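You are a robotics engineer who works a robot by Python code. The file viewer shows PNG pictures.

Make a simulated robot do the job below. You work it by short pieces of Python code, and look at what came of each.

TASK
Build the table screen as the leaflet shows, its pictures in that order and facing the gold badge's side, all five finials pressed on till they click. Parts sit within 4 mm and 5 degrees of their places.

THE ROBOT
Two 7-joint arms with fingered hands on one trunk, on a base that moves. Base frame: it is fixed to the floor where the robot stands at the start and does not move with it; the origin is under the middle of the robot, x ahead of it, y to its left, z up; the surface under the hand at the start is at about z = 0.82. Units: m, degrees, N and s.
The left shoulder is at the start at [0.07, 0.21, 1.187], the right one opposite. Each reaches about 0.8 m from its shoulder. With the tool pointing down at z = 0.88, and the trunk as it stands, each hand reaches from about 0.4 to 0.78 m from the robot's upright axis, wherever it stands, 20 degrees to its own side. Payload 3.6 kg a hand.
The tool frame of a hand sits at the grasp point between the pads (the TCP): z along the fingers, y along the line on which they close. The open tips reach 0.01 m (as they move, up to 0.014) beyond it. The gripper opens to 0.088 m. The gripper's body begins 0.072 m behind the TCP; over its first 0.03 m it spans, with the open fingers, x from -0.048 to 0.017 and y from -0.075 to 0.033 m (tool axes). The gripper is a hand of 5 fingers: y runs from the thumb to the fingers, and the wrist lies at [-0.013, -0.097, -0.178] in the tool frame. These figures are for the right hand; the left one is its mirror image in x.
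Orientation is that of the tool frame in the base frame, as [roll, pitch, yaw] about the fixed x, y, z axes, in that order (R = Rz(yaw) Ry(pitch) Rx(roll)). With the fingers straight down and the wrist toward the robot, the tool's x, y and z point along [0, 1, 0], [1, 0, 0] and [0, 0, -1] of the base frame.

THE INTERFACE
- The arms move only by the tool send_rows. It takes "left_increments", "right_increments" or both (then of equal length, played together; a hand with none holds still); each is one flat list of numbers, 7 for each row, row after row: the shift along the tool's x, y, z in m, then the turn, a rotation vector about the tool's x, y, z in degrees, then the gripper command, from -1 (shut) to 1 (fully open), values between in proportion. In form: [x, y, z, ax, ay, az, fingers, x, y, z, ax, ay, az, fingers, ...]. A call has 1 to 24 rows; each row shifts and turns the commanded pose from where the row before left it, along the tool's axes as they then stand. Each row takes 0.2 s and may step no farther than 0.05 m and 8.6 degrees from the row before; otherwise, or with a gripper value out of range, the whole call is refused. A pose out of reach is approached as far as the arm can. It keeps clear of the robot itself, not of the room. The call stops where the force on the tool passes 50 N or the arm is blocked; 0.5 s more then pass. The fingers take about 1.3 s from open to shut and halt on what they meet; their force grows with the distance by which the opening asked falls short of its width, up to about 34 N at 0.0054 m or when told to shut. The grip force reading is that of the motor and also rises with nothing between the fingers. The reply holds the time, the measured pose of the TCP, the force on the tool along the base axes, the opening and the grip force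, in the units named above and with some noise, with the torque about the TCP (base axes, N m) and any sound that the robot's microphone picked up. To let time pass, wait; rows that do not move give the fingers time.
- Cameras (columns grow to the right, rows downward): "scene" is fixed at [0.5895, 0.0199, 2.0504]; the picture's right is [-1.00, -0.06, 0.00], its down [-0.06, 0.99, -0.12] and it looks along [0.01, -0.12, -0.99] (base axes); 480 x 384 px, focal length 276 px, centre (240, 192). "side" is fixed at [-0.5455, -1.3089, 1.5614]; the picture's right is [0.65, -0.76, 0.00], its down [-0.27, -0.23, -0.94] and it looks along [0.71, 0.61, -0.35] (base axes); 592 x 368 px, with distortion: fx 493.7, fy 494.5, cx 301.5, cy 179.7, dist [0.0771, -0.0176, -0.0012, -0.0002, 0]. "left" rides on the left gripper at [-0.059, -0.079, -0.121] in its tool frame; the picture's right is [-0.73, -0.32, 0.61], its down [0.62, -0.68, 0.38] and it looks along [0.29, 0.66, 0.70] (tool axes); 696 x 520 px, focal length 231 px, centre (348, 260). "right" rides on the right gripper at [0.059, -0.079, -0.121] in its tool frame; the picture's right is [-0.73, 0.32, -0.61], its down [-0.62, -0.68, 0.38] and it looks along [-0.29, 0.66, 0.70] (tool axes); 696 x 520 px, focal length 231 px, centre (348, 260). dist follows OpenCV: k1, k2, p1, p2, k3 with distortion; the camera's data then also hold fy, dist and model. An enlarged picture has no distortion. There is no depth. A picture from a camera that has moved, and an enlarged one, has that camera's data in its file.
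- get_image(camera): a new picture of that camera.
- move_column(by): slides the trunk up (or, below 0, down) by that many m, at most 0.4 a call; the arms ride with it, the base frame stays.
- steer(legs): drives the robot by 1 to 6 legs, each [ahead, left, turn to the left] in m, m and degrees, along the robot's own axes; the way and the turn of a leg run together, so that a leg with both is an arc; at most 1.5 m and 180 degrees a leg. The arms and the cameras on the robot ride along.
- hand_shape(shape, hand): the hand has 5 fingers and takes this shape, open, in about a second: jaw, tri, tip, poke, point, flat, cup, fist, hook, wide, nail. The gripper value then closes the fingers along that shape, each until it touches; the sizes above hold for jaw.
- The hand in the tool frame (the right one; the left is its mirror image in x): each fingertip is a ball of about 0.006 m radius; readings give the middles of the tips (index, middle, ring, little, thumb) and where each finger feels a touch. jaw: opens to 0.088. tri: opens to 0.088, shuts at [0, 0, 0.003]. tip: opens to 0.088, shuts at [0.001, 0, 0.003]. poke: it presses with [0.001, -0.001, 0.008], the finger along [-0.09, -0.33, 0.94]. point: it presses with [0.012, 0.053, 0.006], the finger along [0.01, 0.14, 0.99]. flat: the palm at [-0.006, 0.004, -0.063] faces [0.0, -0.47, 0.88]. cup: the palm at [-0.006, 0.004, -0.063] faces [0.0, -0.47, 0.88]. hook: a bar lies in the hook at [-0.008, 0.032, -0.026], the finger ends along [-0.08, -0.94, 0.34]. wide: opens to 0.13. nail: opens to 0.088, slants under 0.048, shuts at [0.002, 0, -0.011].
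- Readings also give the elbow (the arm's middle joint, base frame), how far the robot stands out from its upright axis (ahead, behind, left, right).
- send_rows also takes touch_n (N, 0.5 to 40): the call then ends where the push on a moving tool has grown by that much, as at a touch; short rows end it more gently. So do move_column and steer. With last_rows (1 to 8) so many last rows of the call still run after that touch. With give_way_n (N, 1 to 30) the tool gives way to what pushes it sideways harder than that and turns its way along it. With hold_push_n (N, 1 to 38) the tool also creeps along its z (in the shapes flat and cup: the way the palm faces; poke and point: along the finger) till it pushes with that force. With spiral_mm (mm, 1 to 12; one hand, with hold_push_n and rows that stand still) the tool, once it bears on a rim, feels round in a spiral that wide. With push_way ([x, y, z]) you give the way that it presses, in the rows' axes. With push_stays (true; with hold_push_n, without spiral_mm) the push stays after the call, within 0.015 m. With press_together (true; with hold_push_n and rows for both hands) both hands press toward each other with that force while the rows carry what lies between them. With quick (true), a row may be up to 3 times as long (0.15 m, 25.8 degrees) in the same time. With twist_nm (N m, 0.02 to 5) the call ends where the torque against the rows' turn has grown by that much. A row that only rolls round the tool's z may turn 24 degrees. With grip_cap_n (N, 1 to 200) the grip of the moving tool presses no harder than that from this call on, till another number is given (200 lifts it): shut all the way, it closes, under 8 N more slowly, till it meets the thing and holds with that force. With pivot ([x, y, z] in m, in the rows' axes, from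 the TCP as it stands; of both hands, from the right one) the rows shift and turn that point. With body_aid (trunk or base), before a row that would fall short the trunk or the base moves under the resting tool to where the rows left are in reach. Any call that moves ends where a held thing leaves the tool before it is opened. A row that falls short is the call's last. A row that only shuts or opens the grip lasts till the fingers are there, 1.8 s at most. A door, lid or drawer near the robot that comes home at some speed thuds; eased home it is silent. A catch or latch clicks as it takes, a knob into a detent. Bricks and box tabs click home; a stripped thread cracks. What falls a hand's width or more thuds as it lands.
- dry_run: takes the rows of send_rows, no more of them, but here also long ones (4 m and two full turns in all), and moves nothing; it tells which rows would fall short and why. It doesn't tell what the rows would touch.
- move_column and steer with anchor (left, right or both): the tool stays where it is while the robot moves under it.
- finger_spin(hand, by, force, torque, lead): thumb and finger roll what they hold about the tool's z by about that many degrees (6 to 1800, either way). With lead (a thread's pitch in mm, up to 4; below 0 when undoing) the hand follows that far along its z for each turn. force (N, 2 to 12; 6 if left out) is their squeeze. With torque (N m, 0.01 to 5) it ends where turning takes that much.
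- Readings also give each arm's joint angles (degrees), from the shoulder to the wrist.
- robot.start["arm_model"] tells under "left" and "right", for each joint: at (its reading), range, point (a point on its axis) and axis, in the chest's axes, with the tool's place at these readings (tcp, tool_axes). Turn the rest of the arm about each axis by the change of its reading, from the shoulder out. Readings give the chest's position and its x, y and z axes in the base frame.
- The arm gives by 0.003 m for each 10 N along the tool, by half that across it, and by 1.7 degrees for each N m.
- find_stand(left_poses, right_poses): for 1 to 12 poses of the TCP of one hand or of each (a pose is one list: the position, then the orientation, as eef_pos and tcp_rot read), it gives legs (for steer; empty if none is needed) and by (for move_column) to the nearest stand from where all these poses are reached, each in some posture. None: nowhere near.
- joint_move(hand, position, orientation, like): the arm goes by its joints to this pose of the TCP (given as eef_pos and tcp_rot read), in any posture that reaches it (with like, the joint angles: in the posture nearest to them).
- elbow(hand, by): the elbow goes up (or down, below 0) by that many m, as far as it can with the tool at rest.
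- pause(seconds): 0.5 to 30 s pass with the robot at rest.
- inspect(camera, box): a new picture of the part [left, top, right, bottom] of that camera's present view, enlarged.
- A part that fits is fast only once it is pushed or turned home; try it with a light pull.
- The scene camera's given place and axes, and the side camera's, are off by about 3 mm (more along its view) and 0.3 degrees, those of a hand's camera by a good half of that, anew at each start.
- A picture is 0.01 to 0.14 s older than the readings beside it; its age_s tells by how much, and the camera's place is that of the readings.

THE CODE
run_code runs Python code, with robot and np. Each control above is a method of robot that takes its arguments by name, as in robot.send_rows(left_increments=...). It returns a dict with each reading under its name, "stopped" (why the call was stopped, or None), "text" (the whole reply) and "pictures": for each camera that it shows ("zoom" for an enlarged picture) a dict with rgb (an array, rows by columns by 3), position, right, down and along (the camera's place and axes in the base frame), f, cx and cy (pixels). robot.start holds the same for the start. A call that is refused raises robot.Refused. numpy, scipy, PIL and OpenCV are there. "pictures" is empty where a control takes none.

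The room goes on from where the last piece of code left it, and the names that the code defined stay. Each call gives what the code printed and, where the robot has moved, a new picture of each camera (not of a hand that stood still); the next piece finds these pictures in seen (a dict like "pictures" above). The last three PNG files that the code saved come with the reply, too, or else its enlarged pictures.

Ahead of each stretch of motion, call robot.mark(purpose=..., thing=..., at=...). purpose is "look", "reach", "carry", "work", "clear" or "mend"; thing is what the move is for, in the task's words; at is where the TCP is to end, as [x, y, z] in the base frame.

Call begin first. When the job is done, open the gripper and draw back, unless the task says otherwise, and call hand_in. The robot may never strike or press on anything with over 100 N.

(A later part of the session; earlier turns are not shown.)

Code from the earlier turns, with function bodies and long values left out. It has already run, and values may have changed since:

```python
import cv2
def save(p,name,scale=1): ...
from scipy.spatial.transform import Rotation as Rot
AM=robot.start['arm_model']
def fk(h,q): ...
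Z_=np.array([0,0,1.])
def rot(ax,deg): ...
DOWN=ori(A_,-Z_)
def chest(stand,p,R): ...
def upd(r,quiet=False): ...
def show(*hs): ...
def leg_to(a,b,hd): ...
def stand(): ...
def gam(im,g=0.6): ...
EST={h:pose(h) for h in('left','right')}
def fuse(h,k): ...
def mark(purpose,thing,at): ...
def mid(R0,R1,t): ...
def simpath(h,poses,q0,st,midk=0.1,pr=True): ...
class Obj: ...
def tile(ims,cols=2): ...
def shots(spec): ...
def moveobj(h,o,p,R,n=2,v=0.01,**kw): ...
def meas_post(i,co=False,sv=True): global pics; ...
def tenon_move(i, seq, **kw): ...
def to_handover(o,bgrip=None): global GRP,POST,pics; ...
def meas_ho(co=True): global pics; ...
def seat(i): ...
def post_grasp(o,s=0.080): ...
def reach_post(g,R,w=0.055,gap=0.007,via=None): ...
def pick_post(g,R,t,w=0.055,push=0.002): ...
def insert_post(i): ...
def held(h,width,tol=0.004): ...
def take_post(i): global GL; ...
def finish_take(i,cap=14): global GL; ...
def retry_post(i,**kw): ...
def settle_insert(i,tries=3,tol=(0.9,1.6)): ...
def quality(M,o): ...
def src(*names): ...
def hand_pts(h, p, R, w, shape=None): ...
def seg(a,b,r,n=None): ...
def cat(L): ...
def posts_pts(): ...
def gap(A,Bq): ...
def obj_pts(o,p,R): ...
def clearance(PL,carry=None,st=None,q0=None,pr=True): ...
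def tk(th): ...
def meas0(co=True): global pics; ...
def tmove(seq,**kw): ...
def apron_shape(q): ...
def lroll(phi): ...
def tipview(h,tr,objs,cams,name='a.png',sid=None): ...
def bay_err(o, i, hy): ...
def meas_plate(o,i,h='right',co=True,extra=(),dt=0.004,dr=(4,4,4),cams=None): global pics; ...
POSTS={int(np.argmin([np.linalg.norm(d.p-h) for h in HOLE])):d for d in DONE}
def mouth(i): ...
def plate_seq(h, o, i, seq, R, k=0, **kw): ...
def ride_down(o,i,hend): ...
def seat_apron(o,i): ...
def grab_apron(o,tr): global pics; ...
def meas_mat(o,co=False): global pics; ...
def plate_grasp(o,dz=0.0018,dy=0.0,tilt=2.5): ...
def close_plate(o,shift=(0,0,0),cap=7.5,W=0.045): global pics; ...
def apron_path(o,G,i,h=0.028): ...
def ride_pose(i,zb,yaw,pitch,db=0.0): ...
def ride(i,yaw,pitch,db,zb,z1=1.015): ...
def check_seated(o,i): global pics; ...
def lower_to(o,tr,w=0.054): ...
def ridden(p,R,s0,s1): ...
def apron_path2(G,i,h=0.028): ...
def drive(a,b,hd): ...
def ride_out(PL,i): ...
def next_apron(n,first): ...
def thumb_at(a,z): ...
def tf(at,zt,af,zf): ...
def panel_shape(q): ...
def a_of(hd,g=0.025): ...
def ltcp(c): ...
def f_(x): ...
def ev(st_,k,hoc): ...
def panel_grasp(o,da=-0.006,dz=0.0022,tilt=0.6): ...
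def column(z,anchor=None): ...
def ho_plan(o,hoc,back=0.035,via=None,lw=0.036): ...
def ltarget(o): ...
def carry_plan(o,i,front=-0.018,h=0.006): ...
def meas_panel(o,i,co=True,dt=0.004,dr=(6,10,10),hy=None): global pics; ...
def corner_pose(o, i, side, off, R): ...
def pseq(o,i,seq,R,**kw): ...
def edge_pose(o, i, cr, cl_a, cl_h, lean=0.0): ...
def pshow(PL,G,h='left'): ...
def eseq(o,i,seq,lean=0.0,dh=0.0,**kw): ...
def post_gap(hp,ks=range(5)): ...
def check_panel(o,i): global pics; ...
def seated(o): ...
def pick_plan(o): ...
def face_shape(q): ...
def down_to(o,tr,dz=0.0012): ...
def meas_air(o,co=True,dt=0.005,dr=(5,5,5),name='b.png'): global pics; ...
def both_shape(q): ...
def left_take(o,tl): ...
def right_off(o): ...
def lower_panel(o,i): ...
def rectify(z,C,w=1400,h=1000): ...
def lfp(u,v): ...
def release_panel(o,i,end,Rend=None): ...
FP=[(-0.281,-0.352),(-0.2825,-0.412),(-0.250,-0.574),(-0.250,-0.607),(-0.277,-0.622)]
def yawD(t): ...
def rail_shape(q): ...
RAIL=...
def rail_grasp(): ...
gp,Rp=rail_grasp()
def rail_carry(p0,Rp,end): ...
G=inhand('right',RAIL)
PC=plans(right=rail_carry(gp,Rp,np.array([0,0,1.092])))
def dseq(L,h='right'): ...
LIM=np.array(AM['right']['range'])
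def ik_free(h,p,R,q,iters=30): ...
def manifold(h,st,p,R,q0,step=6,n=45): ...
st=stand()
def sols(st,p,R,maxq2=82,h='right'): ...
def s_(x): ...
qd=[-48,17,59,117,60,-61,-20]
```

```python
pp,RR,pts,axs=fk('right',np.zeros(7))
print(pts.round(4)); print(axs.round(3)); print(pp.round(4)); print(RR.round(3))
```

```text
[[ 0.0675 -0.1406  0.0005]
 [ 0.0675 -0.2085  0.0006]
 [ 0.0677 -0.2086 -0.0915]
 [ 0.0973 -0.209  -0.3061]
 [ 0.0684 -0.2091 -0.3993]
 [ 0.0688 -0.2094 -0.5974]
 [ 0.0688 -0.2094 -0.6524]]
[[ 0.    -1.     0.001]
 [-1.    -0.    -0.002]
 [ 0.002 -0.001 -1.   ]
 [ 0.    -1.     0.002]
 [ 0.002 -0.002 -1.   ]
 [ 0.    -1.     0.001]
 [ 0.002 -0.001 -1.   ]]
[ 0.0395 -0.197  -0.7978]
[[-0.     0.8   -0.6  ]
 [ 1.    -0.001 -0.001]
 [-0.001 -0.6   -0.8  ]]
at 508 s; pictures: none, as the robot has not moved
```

```python
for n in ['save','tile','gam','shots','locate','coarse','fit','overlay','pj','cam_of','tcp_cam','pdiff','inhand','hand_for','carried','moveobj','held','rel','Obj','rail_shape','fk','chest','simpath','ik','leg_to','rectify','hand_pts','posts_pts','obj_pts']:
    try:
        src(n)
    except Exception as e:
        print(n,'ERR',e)
show()
print(stand())
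```

```text
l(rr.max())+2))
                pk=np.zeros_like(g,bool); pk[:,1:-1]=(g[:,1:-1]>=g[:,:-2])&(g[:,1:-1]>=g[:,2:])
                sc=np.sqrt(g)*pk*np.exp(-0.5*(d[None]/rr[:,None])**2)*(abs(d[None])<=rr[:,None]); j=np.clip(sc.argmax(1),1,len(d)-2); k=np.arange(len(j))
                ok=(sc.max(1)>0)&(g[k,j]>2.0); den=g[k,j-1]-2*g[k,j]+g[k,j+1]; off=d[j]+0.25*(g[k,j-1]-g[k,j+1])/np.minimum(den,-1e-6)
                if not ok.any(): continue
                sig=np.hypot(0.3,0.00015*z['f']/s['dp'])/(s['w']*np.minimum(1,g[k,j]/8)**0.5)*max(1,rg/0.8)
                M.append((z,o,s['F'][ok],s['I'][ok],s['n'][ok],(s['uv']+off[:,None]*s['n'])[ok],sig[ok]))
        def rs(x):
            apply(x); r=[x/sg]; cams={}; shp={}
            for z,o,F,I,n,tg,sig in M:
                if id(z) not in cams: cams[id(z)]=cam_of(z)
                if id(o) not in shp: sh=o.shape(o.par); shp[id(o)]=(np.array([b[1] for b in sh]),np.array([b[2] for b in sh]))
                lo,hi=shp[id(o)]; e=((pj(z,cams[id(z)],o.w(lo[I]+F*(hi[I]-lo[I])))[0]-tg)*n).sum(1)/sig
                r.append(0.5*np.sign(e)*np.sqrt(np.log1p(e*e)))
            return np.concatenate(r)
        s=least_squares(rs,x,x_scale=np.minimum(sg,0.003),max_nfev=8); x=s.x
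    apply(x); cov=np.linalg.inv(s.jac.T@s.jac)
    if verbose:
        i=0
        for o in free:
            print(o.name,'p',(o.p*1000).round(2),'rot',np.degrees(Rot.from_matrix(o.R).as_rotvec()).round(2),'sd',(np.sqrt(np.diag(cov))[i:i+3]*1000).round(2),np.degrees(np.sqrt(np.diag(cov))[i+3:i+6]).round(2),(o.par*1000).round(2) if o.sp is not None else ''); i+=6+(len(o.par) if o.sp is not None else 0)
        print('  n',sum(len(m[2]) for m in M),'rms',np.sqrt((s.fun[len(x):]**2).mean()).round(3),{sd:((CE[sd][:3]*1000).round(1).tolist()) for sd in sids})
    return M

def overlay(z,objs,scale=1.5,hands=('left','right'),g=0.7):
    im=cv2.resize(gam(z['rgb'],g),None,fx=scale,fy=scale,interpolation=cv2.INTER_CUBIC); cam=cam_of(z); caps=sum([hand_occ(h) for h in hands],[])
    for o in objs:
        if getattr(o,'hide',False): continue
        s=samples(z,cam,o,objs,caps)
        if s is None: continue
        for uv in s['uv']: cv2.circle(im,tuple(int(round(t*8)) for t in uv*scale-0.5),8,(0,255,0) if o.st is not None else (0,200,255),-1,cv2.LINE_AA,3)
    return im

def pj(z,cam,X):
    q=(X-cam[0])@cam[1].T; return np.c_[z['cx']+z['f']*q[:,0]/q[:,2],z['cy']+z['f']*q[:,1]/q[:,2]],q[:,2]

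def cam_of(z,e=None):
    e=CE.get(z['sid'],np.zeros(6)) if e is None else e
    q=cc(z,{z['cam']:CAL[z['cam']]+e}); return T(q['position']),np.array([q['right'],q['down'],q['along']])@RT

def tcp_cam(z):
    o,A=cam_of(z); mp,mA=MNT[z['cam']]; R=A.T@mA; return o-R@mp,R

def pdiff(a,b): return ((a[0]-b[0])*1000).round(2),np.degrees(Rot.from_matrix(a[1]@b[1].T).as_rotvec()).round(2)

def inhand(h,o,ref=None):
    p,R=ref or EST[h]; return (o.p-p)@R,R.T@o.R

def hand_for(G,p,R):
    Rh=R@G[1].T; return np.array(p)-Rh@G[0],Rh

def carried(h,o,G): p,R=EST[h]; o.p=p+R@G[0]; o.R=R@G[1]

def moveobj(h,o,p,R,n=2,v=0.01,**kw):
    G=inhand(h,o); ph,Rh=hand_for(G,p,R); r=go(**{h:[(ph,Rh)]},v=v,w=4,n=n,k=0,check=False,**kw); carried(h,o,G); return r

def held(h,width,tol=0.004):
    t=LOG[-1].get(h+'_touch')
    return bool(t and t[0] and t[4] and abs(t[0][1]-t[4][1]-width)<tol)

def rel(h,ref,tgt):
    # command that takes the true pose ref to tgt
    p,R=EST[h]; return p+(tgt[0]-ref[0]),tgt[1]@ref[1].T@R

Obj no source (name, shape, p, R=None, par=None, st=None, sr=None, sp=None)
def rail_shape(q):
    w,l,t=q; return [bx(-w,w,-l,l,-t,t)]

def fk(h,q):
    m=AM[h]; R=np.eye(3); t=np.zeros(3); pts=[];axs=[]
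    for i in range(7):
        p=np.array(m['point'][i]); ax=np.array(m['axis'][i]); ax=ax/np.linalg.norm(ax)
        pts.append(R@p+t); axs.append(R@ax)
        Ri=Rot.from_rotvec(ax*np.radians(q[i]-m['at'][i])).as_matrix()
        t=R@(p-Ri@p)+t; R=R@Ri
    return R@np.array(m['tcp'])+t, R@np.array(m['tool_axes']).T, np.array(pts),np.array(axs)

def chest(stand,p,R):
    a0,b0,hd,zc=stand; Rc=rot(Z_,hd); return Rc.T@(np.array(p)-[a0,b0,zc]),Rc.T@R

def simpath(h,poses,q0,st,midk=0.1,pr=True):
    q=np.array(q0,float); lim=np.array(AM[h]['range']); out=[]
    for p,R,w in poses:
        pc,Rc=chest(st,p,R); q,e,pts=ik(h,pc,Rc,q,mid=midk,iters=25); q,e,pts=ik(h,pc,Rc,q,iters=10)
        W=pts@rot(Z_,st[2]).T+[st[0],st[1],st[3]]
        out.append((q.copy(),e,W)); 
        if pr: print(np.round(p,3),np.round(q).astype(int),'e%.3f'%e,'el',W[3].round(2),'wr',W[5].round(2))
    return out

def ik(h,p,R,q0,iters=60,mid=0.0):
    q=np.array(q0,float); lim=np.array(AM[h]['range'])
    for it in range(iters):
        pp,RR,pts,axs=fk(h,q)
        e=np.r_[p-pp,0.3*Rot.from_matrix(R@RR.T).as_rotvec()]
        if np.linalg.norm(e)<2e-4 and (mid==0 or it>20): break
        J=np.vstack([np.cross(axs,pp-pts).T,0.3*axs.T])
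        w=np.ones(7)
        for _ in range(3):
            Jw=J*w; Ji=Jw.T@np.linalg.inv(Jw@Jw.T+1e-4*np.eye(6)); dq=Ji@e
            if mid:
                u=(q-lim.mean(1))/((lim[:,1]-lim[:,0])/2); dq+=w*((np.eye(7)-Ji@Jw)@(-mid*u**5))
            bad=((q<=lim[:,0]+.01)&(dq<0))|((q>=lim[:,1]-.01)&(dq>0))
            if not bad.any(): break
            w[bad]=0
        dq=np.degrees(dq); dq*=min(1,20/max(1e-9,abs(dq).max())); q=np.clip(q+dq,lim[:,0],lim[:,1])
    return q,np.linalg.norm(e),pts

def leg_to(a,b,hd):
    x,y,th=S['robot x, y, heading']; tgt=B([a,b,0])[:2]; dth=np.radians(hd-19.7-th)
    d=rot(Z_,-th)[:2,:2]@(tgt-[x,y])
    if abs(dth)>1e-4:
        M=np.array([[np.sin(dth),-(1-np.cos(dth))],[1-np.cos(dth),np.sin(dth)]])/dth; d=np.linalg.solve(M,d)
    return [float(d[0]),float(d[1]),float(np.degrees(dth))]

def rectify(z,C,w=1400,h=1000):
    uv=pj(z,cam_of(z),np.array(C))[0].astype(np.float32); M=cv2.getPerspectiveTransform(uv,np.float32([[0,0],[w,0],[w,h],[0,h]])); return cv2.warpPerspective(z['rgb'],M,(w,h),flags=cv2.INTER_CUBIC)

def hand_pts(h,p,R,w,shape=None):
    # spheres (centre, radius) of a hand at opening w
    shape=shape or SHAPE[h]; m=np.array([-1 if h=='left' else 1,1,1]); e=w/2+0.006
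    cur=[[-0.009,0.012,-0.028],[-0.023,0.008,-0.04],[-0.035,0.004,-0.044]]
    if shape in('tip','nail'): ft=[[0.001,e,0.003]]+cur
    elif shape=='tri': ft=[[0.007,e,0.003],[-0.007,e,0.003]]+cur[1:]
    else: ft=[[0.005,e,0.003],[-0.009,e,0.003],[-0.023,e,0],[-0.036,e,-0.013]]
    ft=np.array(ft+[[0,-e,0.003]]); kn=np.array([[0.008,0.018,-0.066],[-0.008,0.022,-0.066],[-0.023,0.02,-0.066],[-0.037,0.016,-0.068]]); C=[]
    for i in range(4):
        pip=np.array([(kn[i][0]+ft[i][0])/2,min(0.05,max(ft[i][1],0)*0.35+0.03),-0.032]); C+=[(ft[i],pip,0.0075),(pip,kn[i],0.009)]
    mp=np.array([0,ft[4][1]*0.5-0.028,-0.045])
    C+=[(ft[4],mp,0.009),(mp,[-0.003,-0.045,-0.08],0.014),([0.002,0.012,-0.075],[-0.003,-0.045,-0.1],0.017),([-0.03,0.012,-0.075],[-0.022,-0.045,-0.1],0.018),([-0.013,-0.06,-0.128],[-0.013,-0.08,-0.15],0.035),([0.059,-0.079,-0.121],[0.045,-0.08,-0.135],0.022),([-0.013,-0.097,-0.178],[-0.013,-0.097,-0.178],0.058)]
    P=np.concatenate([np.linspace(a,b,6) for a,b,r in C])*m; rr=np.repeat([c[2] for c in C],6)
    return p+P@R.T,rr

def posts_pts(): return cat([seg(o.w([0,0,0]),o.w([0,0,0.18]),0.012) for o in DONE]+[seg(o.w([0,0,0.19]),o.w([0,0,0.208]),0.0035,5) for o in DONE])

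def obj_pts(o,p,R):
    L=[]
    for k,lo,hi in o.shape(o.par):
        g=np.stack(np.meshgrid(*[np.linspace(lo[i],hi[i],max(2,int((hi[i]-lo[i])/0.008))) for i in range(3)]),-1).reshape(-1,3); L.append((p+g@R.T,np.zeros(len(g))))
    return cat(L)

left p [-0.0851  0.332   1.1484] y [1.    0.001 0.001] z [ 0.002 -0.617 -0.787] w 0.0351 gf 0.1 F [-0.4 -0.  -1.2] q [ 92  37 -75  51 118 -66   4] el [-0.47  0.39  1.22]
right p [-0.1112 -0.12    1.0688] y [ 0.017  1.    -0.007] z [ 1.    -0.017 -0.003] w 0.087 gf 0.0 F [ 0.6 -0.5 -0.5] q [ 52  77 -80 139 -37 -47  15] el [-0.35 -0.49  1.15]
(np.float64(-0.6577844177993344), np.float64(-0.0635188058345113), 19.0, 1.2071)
at 508 s; pictures: none, as the robot has not moved
```

```python
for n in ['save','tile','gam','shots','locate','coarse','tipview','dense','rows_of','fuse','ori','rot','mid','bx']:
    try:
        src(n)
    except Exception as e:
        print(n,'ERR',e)
a=robot.get_image(camera='scene')['pictures']['scene']; b=robot.get_image(camera='side')['pictures']['side']; c=robot.get_image(camera='left')['pictures']['left']
from PIL import Image
Image.fromarray(cv2.resize(a['rgb'],None,fx=2.5,fy=2.5,interpolation=cv2.INTER_CUBIC)).save('a.png')
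Image.fromarray(cv2.resize(b['rgb'],None,fx=2,fy=2,interpolation=cv2.INTER_CUBIC)).save('b.png')
Image.fromarray(cv2.resize(gam(c['rgb'],0.8),None,fx=1.7,fy=1.7,interpolation=cv2.INTER_CUBIC)).save('c.png')
```

```text
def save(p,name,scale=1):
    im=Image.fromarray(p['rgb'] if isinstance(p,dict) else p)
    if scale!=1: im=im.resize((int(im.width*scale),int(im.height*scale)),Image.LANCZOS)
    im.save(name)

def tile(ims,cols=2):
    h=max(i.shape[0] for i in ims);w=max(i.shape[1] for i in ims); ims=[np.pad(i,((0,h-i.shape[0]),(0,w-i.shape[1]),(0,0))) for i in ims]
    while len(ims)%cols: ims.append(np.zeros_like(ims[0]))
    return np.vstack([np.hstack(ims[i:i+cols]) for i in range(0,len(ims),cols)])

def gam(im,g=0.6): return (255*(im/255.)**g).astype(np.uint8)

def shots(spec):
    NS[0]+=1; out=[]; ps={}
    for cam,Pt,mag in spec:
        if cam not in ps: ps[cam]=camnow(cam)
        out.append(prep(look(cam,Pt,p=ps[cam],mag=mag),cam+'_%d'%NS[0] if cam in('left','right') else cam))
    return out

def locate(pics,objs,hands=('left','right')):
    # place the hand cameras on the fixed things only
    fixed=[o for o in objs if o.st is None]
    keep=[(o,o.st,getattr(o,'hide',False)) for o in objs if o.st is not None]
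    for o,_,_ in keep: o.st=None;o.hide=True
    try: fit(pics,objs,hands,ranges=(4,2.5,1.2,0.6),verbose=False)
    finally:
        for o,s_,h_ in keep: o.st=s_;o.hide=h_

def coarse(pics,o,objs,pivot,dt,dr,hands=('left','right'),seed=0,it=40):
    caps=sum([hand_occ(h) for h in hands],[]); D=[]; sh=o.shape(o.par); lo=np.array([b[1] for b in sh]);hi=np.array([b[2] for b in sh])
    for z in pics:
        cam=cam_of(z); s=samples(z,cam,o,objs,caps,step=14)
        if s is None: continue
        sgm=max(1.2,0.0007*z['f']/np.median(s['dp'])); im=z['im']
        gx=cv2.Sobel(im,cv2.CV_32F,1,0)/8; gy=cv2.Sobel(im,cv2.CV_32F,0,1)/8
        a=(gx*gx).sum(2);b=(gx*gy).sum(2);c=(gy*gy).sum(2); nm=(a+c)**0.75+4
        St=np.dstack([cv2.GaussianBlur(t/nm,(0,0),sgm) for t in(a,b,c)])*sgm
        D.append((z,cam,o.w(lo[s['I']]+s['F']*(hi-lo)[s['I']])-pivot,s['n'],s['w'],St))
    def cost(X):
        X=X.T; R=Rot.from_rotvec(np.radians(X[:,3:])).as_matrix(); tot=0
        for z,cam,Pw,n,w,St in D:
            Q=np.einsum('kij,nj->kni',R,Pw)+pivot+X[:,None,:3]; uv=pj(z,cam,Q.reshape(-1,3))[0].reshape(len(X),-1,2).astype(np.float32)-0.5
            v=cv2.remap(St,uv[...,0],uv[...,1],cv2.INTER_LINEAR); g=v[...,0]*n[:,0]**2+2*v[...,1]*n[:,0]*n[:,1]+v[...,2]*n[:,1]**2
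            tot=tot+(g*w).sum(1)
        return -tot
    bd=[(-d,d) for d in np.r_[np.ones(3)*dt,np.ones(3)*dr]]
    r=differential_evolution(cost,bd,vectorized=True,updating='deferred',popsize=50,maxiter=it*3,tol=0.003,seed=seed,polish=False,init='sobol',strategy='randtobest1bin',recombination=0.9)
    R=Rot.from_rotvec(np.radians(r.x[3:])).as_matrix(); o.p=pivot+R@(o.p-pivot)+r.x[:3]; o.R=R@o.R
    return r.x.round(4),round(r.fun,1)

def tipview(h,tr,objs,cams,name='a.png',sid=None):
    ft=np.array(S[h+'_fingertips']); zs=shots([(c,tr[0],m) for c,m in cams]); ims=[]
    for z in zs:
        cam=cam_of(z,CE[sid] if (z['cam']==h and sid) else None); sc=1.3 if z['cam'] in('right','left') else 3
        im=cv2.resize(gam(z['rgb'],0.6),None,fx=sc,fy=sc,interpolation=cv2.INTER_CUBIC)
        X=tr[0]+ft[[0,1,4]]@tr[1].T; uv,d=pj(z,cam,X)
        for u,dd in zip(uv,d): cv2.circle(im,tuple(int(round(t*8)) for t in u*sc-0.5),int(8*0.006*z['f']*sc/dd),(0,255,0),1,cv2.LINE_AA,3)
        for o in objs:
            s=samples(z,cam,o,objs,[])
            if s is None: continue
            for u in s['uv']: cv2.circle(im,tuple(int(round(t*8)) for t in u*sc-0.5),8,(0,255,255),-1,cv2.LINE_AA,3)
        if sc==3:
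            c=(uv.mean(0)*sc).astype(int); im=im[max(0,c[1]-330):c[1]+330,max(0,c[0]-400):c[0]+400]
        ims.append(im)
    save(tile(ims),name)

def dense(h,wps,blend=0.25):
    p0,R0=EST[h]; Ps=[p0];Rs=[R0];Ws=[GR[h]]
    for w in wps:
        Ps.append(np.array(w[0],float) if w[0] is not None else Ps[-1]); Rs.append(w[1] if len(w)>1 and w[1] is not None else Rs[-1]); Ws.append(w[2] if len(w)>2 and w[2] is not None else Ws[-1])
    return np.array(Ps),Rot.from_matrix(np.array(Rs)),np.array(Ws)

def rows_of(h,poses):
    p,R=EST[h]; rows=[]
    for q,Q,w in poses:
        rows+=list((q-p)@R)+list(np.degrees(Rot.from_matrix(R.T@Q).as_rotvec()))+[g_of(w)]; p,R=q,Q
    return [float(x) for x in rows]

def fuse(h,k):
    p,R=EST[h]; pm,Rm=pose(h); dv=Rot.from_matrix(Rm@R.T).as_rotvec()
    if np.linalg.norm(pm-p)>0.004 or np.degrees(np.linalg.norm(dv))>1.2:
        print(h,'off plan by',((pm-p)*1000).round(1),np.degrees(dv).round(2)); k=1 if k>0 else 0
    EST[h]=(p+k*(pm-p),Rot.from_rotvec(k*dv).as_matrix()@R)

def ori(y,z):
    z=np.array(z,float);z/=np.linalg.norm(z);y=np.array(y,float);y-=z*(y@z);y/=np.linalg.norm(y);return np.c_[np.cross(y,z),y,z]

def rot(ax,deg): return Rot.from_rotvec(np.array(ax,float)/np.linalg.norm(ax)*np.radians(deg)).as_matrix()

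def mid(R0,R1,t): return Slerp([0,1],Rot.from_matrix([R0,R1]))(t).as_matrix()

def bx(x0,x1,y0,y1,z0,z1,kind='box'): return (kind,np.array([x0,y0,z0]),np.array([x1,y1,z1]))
at 508 s; pictures: a.png, b.png, c.png
```

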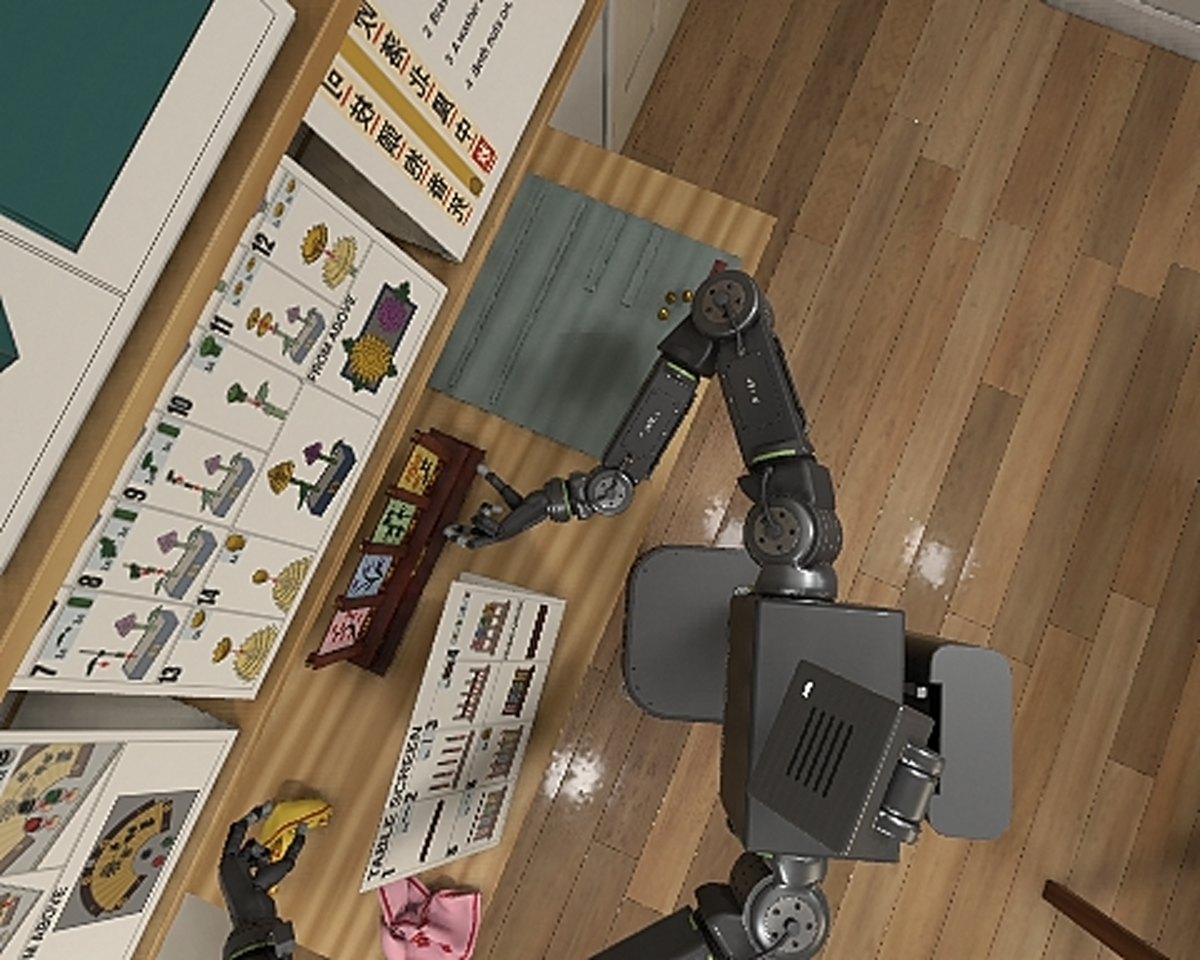

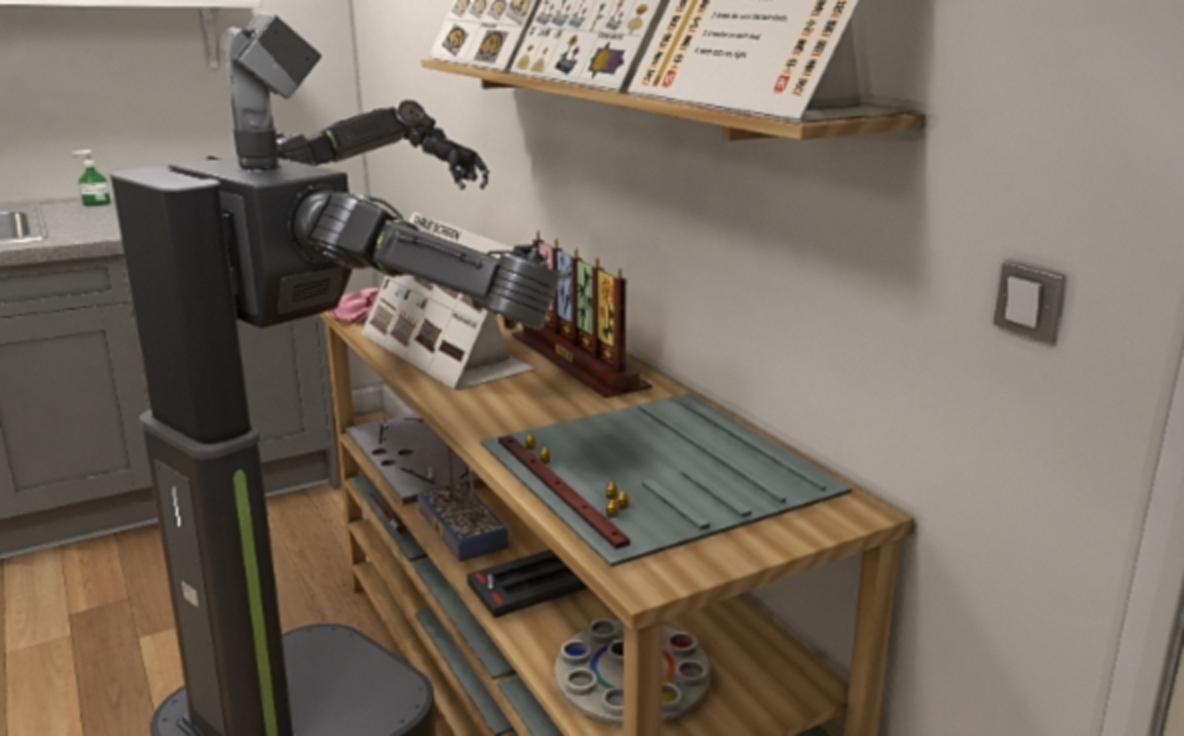

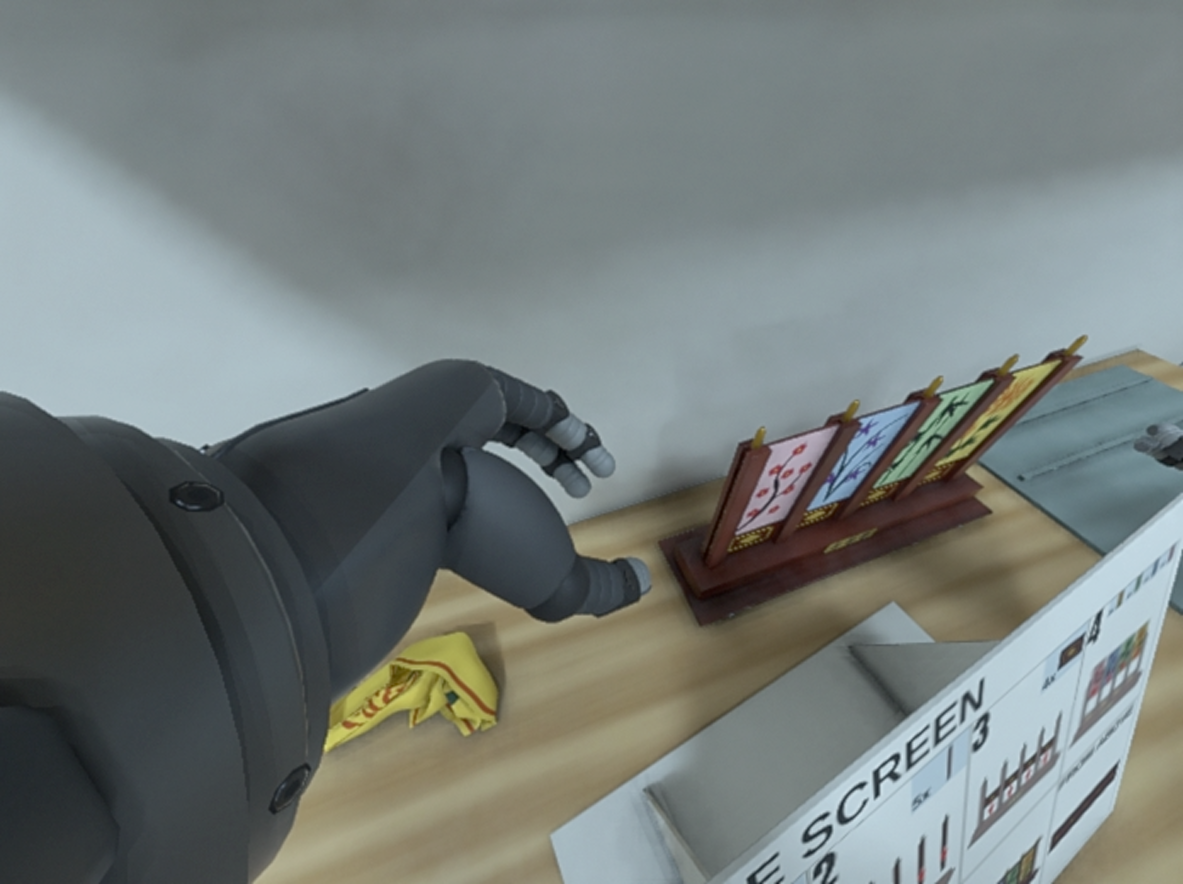

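```python
p0,R0t,pts0,axs0=fk('right',np.zeros(7))
SH=np.array([0.0675,-0.2085,0.0]); EL0=np.array([0.0973,-0.2085,-0.306])-SH; WR0=np.array([0.0688,-0.2085,-0.597])-SH
wt=R0t.T@(WR0+SH-p0); print(wt, pts0.round(4))
def aik(st,p,R,psi=np.arange(0,360,5.)):
    pc,Rc=chest(st,p,R); W=pc+Rc@wt-SH; d=np.linalg.norm(W); f=WR0-EL0
    q4s=np.arange(0,160,0.5); w=EL0+Rot.from_rotvec(np.radians(q4s)[:,None]*[0,-1,0]).apply(f); ds=np.linalg.norm(w,axis=1); k=ds.argmax()
    if d>ds[k] or d<ds[-1]: return None
    q4=np.interp(-d,-ds[k:],q4s[k:]); R4=rot([0,-1,0],q4); w=EL0+R4@f; u=W/d; w/=np.linalg.norm(w)
    ax=np.cross(w,u); Ra=Rot.from_rotvec(ax/np.linalg.norm(ax)*np.arctan2(np.linalg.norm(ax),w@u))
    Rs=Rot.from_rotvec(np.radians(psi)[:,None]*u)*Ra
    e=-Rs.as_euler('YXZ',degrees=True)
    Rw=(Rs*Rot.from_matrix(R4)).inv()*Rot.from_matrix(Rc@R0t.T); g=-Rw.as_euler('ZYZ',degrees=True)
    q=np.c_[e,np.full(len(psi),q4),g]; el=(Rs.apply(EL0)+SH)@rot(Z_,st[2]).T+[st[0],st[1],st[3]]
    return q,el
import warnings; warnings.filterwarnings('ignore')
q,el=aik(stand(),[0,0,1.056],DOWN); 
for i in (10,30,50): print(q[i].round(1),np.round(fk('right',q[i])[0]-chest(stand(),[0,0,1.056],DOWN)[0],4))
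def bestq(st,p,R,maxq2=75):
    r=aik(st,p,R)
    if r is None: return -99,None,None
    q,el=r; m=np.minimum(q-LIM[:,0],LIM[:,1]-q).min(1); m=np.minimum(m,maxq2+15-q[:,1]); m=np.minimum(m,q[:,3]-15)
    dsh=np.hypot(np.maximum(-0.093-el[:,0],0),np.maximum(1.3845-el[:,2],0))-0.065
    m=np.where(dsh<0.01,-50,m); i=m.argmax(); return m[i],q[i],el[i]
print(bestq(stand(),[0,0,1.056],DOWN)); print(FP)
```

```text
[-0.0118 -0.0971 -0.1782] [[ 0.0675 -0.1406  0.0005]
 [ 0.0675 -0.2085  0.0006]
 [ 0.0677 -0.2086 -0.0915]
 [ 0.0973 -0.209  -0.3061]
 [ 0.0684 -0.2091 -0.3993]
 [ 0.0688 -0.2094 -0.5974]
 [ 0.0688 -0.2094 -0.6524]]
[ 63.9 -39.7  41.7  82.9 -58.  -79.6  -8.7] [0.0007 0.0023 0.0011]
[ 132.7  -23.2  165.8   82.9 -159.9  -19.3   16.9] [0.0007 0.0019 0.0031]
[ 104.8   30.  -107.9   82.9   67.8  -70.6   77.9] [ 0.0011 -0.0001  0.0023]
(np.float64(20.04019200898243), array([ 114.7148,   25.7251, -123.9293,   82.9302,   77.4872,  -60.9598,   81.2495]), array([-0.2375, -0.2562,  1.3117]))
[(-0.281, -0.352), (-0.2825, -0.412), (-0.25, -0.574), (-0.25, -0.607), (-0.277, -0.622)]
at 508 s; pictures: none, as the robot has not moved
```

```python
import itertools,time
def byaw(st,p,ts,maxq2=72):
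    L=[(bestq(st,p,yawD(t),maxq2),t) for t in ts]; b=max(L,key=lambda x:x[0][0]); return b[0][0],b[1],b[0][1]
t0=time.time(); res=[]
for hd in (-10,-5,0,5,10,15,20):
  for b in (-0.1,-0.05,0.0,0.05,0.1,0.15):
    for da in (0,-0.04):
      for zc in (1.2,1.28,1.36):
        st=(a_of(hd)+da,b,hd,zc)
        pk=[byaw(st,[x,y,0.837],(-80,-60,-40,-20,0,20)) for x,y in (FP[0],FP[4])]
        pl=[byaw(st,[0,y,1.066],(0,20,40,60)) for y in (-0.176,0.176)]
        rl=bestq(st,[-0.311,-0.509,0.8386],DOWN,72)[0]; rp=bestq(st,[0,0,1.056],DOWN,72)[0]
        res.append((min(x[0] for x in pk+pl),min(rl,rp),st,[(int(x[0]),x[1]) for x in pk+pl],int(rl),int(rp)))
print(time.time()-t0)
for r in sorted(res,key=lambda r:-r[0])[:14]: print(np.round(r[2],3),r[3:],)
print()
for r in sorted(res,key=lambda r:-min(r[0],r[1]))[:14]: print(np.round(r[2],3),r[3:],)
```

```text
7.895982980728149
[-0.652  0.05  10.     1.36 ] ([(37, -20), (32, -60), (33, 60), (33, 40)], 37, 28)
[-0.645  0.1    5.     1.28 ] ([(31, 0), (37, -60), (31, 40), (35, 40)], 33, 27)
[-0.657  0.    15.     1.36 ] ([(33, -20), (44, -40), (30, 60), (31, 40)], 34, 26)
[-0.652  0.05  10.     1.28 ] ([(29, 0), (39, -40), (29, 60), (34, 40)], 28, 24)
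[-0.638  0.1    0.     1.28 ] ([(34, 20), (37, -60), (36, 20), (29, 40)], 35, 29)
[-0.685  0.1    5.     1.2  ] ([(28, 0), (40, -80), (31, 20), (28, 40)], 28, 26)
[-0.662 -0.05  20.     1.36 ] ([(32, 20), (40, -40), (28, 0), (28, 40)], 31, 24)
[-0.702  0.    20.     1.28 ] ([(28, 0), (36, -80), (27, 60), (31, 20)], 26, 25)
[-0.638  0.1    0.     1.2  ] ([(27, 0), (40, -80), (31, 20), (28, 40)], 27, 25)
[-0.697  0.05  15.     1.28 ] ([(30, 0), (39, -80), (27, 40), (35, 40)], 29, 26)
[-0.645  0.05   5.     1.28 ] ([(30, 0), (40, -80), (34, 40), (27, 40)], 31, 26)
[-0.638  0.15   0.     1.2  ] ([(27, 0), (32, -60), (32, 20), (34, 40)], 27, 26)
[-0.645  0.15  -5.     1.2  ] ([(29, 0), (28, -60), (32, 20), (26, 40)], 24, 28)
[-0.685  0.1    5.     1.28 ] ([(36, 0), (26, -60), (36, 20), (29, 40)], 34, 30)

[-0.638  0.1    0.     1.28 ] ([(34, 20), (37, -60), (36, 20), (29, 40)], 35, 29)
[-0.652  0.05  10.     1.36 ] ([(37, -20), (32, -60), (33, 60), (33, 40)], 37, 28)
[-0.645  0.1    5.     1.28 ] ([(31, 0), (37, -60), (31, 40), (35, 40)], 33, 27)
[-0.685  0.1    5.     1.28 ] ([(36, 0), (26, -60), (36, 20), (29, 40)], 34, 30)
[-0.685  0.1    5.     1.2  ] ([(28, 0), (40, -80), (31, 20), (28, 40)], 28, 26)
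[-0.657  0.05  15.     1.36 ] ([(35, 0), (30, -60), (26, 60), (40, 40)], 35, 27)
[-0.692  0.05  10.     1.28 ] ([(32, 0), (41, -80), (34, 40), (26, 20)], 31, 27)
[-0.697  0.05  15.     1.28 ] ([(30, 0), (39, -80), (27, 40), (35, 40)], 29, 26)
[-0.645  0.05   5.     1.28 ] ([(30, 0), (40, -80), (34, 40), (27, 40)], 31, 26)
[-0.638  0.15   0.     1.2  ] ([(27, 0), (32, -60), (32, 20), (34, 40)], 27, 26)
[-0.657  0.    15.     1.36 ] ([(33, -20), (44, -40), (30, 60), (31, 40)], 34, 26)
[-0.702  0.    20.     1.36 ] ([(36, 0), (39, -60), (29, 60), (25, 20)], 34, 29)
[-0.652  0.1   10.     1.28 ] ([(29, -20), (35, -60), (25, 60), (37, 60)], 30, 25)
[-0.638  0.1    0.     1.2  ] ([(27, 0), (40, -80), (31, 20), (28, 40)], 27, 25)
at 508 s; pictures: none, as the robot has not moved
```

```python
def emul(st,L,h='right'):
    s0=stand(); return dseq([ridden(x[0],x[1],st,s0) for x in L],h)
gp,Rp=rail_grasp(); END=np.array([0,-0.001,1.0561])
def railseq(st):
    ph,Rh=ridden(*EST['right'],stand(),st)
    return [([-0.24,-0.33,1.02],mid(Rh,Rp,0.6)),(gp+[0,0,0.07],Rp),(gp,Rp),(gp+[0,0,0.045],Rp),([-0.2,-0.48,0.99],Rp),([-0.06,-0.36,1.09],Rp),([-0.01,-0.12,1.105],Rp),(END+[0,0,0.03],Rp),(END,Rp)]
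for st in [(-0.638,0.1,0,1.28),(-0.66,0.1,3,1.28),(-0.685,0.1,5,1.28),(-0.685,0.1,5,1.205),(-0.645,0.1,0,1.205),(-0.66,0.05,10,1.32),(-0.66,0.05,5,1.28)]:
    print(st,emul(st,railseq(st))[:420]); print()
```

```text
(-0.638, 0.1, 0, 1.28) every row is in reach

(-0.66, 0.1, 3, 1.28) every row is in reach

(-0.685, 0.1, 5, 1.28) every row is in reach

(-0.685, 0.1, 5, 1.205) right hand would fall short: row 8, 9 (row 8: joint 1, 2 at its end (1 is at the shoulder); short by 0.04 m and 0.0 degrees; another posture of the arm reaches the last pose; with body_aid the robot looks for a place from which the rows are in reach)

(-0.645, 0.1, 0, 1.205) every row is in reach

(-0.66, 0.05, 10, 1.32) every row is in reach

(-0.66, 0.05, 5, 1.28) every row is in reach
at 508 s; pictures: scene, side
```

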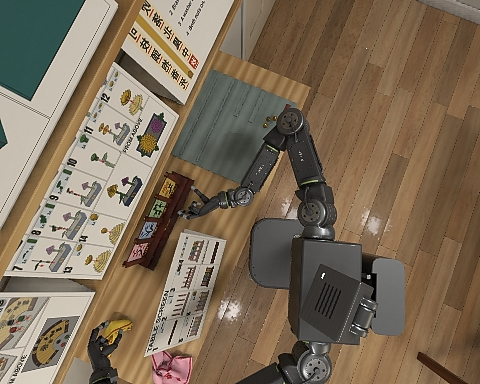

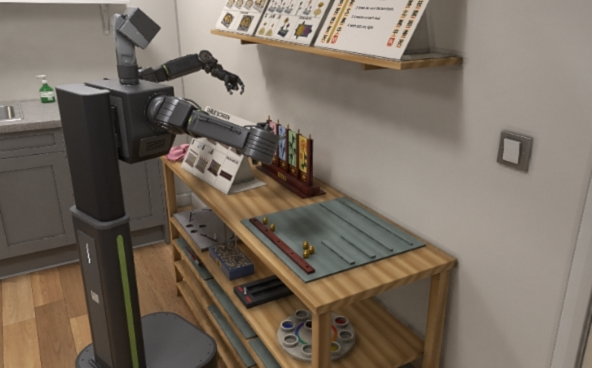

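```python
def finseq(f,tp,j,tq):
    x,y=f; bj=[-0.176,-0.088,0,0.088,0.176][j]; Ra=yawD(tp);Rb=yawD(tq)
    return [([x,y,0.90],Ra),([x,y,0.837],Ra),([x,y,0.90],Ra),([-0.16,-0.33,1.07],mid(Ra,Rb,0.5)),([-0.03,min(bj-0.03,-0.05),1.115],Rb),([0,bj,1.10],Rb),([0,bj,1.066],Rb),([0,bj,1.11],Rb),([-0.16,-0.33,1.07],mid(Ra,Rb,0.5))]
for st in [(-0.645,0.1,0,1.28),(-0.66,0.1,3,1.28),(-0.66,0.05,5,1.28),(-0.66,0.05,8,1.32)]:
    print(st)
    ph,Rh=ridden(*EST['right'],stand(),st); pre=[([-0.24,-0.33,1.02],mid(Rh,Rp,0.6))]
    for f,tp,j,tq in [(FP[0],10,4,30),(FP[1],0,3,30),(FP[2],-20,2,20),(FP[3],-50,1,10),(FP[4],-40,0,10)]:
        print('  ',f,tp,j,tq,int(bestq(st,[*f,0.837],yawD(tp),72)[0]),int(bestq(st,[0,-0.176+0.088*j,1.066],yawD(tq),72)[0]),emul(st,pre+finseq(f,tp,j,tq)+[([*FP[4],0.85],yawD(-40))])[:200])
```

```text
(-0.645, 0.1, 0, 1.28)
   (-0.281, -0.352) 10 4 30 36 27 every row is in reach
   (-0.2825, -0.412) 0 3 30 37 37 every row is in reach
   (-0.25, -0.574) -20 2 20 34 35 every row is in reach
   (-0.25, -0.607) -50 1 10 33 34 every row is in reach
   (-0.277, -0.622) -40 0 10 29 35 every row is in reach
(-0.66, 0.1, 3, 1.28)
   (-0.281, -0.352) 10 4 30 34 30 every row is in reach
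   (-0.2825, -0.412) 0 3 30 35 36 every row is in reach
   (-0.25, -0.574) -20 2 20 31 35 every row is in reach
   (-0.25, -0.607) -50 1 10 31 34 every row is in reach
   (-0.277, -0.622) -40 0 10 26 35 every row is in reach
(-0.66, 0.05, 5, 1.28)
   (-0.281, -0.352) 10 4 30 32 24 every row is in reach
   (-0.2825, -0.412) 0 3 30 33 36 every row is in reach
   (-0.25, -0.574) -20 2 20 37 34 every row is in reach
   (-0.25, -0.607) -50 1 10 35 32 every row is in reach
   (-0.277, -0.622) -40 0 10 38 34 every row is in reach
(-0.66, 0.05, 8, 1.32)
   (-0.281, -0.352) 10 4 30 33 29 every row is in reach
   (-0.2825, -0.412) 0 3 30 34 37 every row is in reach
   (-0.25, -0.574) -20 2 20 41 34 every row is in reach
   (-0.25, -0.607) -50 1 10 41 33 every row is in reach
   (-0.277, -0.622) -40 0 10 38 31 every row is in reach
at 508 s; pictures: scene, side
```

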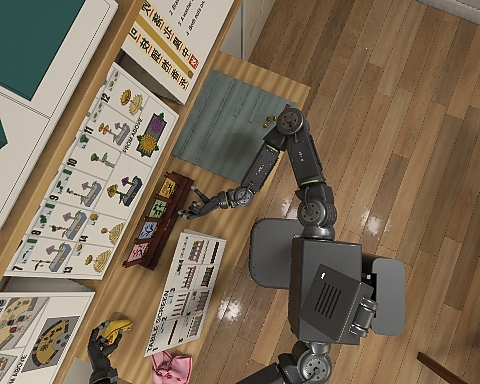

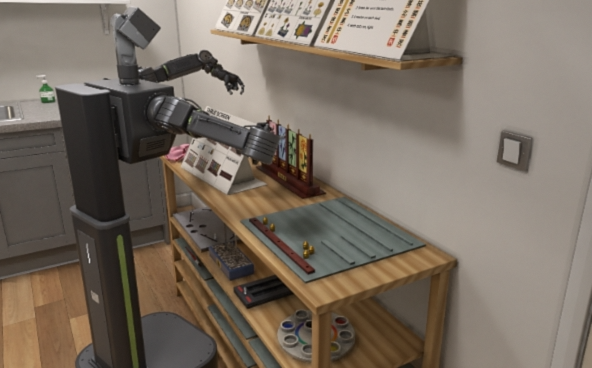

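```python
ST=(-0.655,0.075,3,1.28)
print(emul(ST,[EST['left']],'left')[:200]); print(emul(ST,railseq(ST))[:200])
mark('reach','top rail',gp)
column(1.28,anchor='left'); show()
def drive(a,b,hd,anchor=None):
    s0=stand(); r=upd(robot.steer(legs=[leg_to(a,b,hd)],**(dict(anchor=anchor) if anchor else {}))); s1=stand(); print('stand',np.round(s1,4))
    for h in('left','right'):
        if anchor not in(h,'both'): EST[h]=ridden(*EST[h],s0,(s1[0],s1[1],s1[2],s0[3]))
        fuse(h,0.6)
    return r
drive(*ST[:3],anchor='left'); show()
```

```text
every row is in reach
every row is in reach
[-0.6578 -0.0635 19.      1.276 ]
left p [-0.0852  0.3322  1.1476] y [1.    0.001 0.001] z [ 0.002 -0.617 -0.787] w 0.0351 gf 0.0 F [-0.1  0.4 -1.1] q [ 85  38 -78  54 120 -59   0] el [-0.47  0.4   1.26]
right p [-0.1113 -0.1211  1.1394] y [ 0.017  1.    -0.007] z [ 1.    -0.017 -0.003] w 0.087 gf 0.1 F [ 0.2 -1.   0.1] q [ 53  78 -81 139 -36 -47  15] el [-0.36 -0.49  1.22]
stand [-0.6585  0.0773  3.      1.2758]
left p [-0.0859  0.3323  1.1477] y [ 1.    -0.001  0.001] z [ 0.001 -0.614 -0.789] w 0.0351 gf 0.1 F [ 1.1  0.9 -0.1] q [ 86  65 -83  96 101 -43  36] el [-0.46  0.56  1.27]
right p [-0.1453 -0.1303  1.1413] y [ 0.294  0.956 -0.006] z [ 0.956 -0.294 -0.003] w 0.087 gf 0.1 F [-1.   0.1 -0.2] q [ 53  78 -80 139 -36 -47  15] el [-0.48 -0.42  1.22]
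at 514 s; pictures: scene, right, side
```

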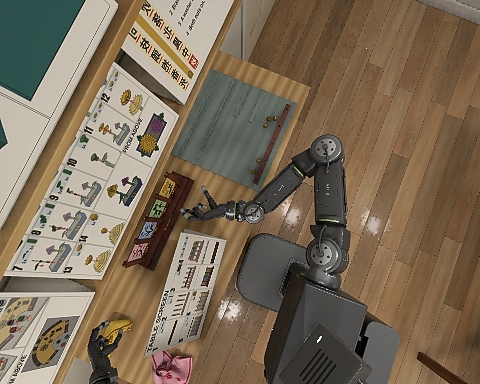

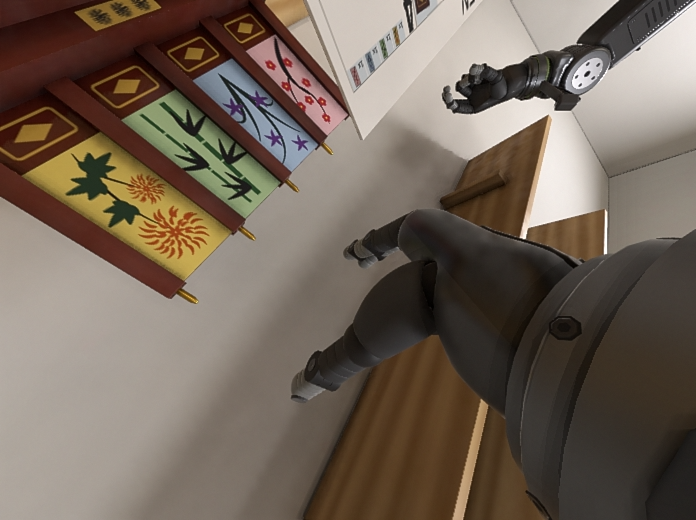

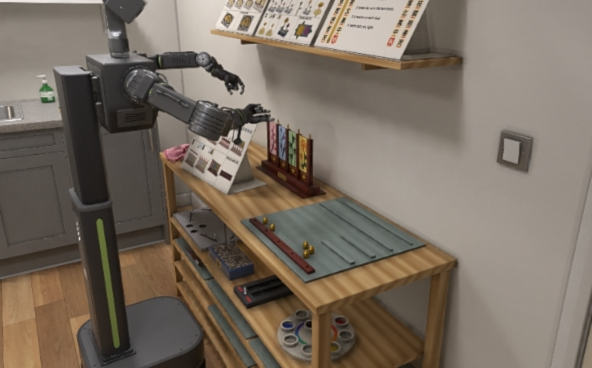

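```python
zs=shots([('scene',[-0.29,-0.40,0.834],6),('scene',[-0.28,-0.60,0.834],6),('side',[-0.29,-0.40,0.834],6),('side',[-0.28,-0.60,0.834],6)])
save(tile([cv2.resize(gam(z['rgb'],0.7),None,fx=1.4,fy=1.4,interpolation=cv2.INTER_CUBIC) for z in zs]),'a.png')
z=shots([('scene',[-0.26,0.17,0.93],3.5)])[0]; save(cv2.resize(cv2.rotate(z['rgb'],cv2.ROTATE_90_CLOCKWISE),None,fx=2.5,fy=2.5,interpolation=cv2.INTER_CUBIC),'b.png')
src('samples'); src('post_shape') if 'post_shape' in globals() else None
print(POSTS.keys() if hasattr(POSTS,'keys') else POSTS, POSTS[0].shape(POSTS[0].par))
```

```text
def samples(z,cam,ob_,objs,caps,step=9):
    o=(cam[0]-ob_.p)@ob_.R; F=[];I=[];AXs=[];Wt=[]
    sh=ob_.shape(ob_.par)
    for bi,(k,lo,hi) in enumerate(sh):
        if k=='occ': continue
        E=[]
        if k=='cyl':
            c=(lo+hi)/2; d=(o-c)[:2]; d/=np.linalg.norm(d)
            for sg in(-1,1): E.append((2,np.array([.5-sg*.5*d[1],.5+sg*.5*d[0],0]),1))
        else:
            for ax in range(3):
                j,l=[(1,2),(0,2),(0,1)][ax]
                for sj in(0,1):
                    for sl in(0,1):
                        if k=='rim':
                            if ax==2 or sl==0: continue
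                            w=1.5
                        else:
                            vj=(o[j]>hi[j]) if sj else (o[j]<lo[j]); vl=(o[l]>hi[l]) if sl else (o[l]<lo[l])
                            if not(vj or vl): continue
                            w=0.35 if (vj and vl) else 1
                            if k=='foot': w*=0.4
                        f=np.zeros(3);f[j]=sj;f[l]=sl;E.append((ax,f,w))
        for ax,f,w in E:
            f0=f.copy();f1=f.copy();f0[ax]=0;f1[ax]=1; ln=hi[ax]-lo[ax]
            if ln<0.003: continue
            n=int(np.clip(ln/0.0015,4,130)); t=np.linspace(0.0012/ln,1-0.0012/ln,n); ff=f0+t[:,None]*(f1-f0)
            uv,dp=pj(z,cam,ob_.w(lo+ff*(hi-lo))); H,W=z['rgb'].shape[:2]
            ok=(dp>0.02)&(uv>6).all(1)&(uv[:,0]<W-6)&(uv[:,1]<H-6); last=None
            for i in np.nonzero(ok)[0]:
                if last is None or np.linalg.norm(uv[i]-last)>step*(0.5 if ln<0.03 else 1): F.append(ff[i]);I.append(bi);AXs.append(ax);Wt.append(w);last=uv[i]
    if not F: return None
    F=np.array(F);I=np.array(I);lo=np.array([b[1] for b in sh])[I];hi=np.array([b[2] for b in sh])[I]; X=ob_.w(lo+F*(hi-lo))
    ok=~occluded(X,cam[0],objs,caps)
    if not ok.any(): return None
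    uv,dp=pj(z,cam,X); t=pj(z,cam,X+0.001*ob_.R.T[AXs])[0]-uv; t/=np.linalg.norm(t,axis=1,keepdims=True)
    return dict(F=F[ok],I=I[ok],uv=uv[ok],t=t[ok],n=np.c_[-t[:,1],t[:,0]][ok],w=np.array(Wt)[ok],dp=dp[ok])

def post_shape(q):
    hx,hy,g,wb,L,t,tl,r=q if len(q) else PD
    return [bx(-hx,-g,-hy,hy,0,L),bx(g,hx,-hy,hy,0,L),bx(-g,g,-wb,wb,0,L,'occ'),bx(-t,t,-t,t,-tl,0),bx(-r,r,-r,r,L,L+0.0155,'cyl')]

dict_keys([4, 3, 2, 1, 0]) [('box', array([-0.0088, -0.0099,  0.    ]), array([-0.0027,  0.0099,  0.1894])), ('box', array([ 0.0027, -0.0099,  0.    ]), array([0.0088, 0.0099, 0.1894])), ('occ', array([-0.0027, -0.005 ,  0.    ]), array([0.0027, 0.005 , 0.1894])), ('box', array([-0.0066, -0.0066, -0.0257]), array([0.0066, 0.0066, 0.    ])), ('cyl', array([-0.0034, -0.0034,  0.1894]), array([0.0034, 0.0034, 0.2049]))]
at 514 s; pictures: a.png, b.png
```

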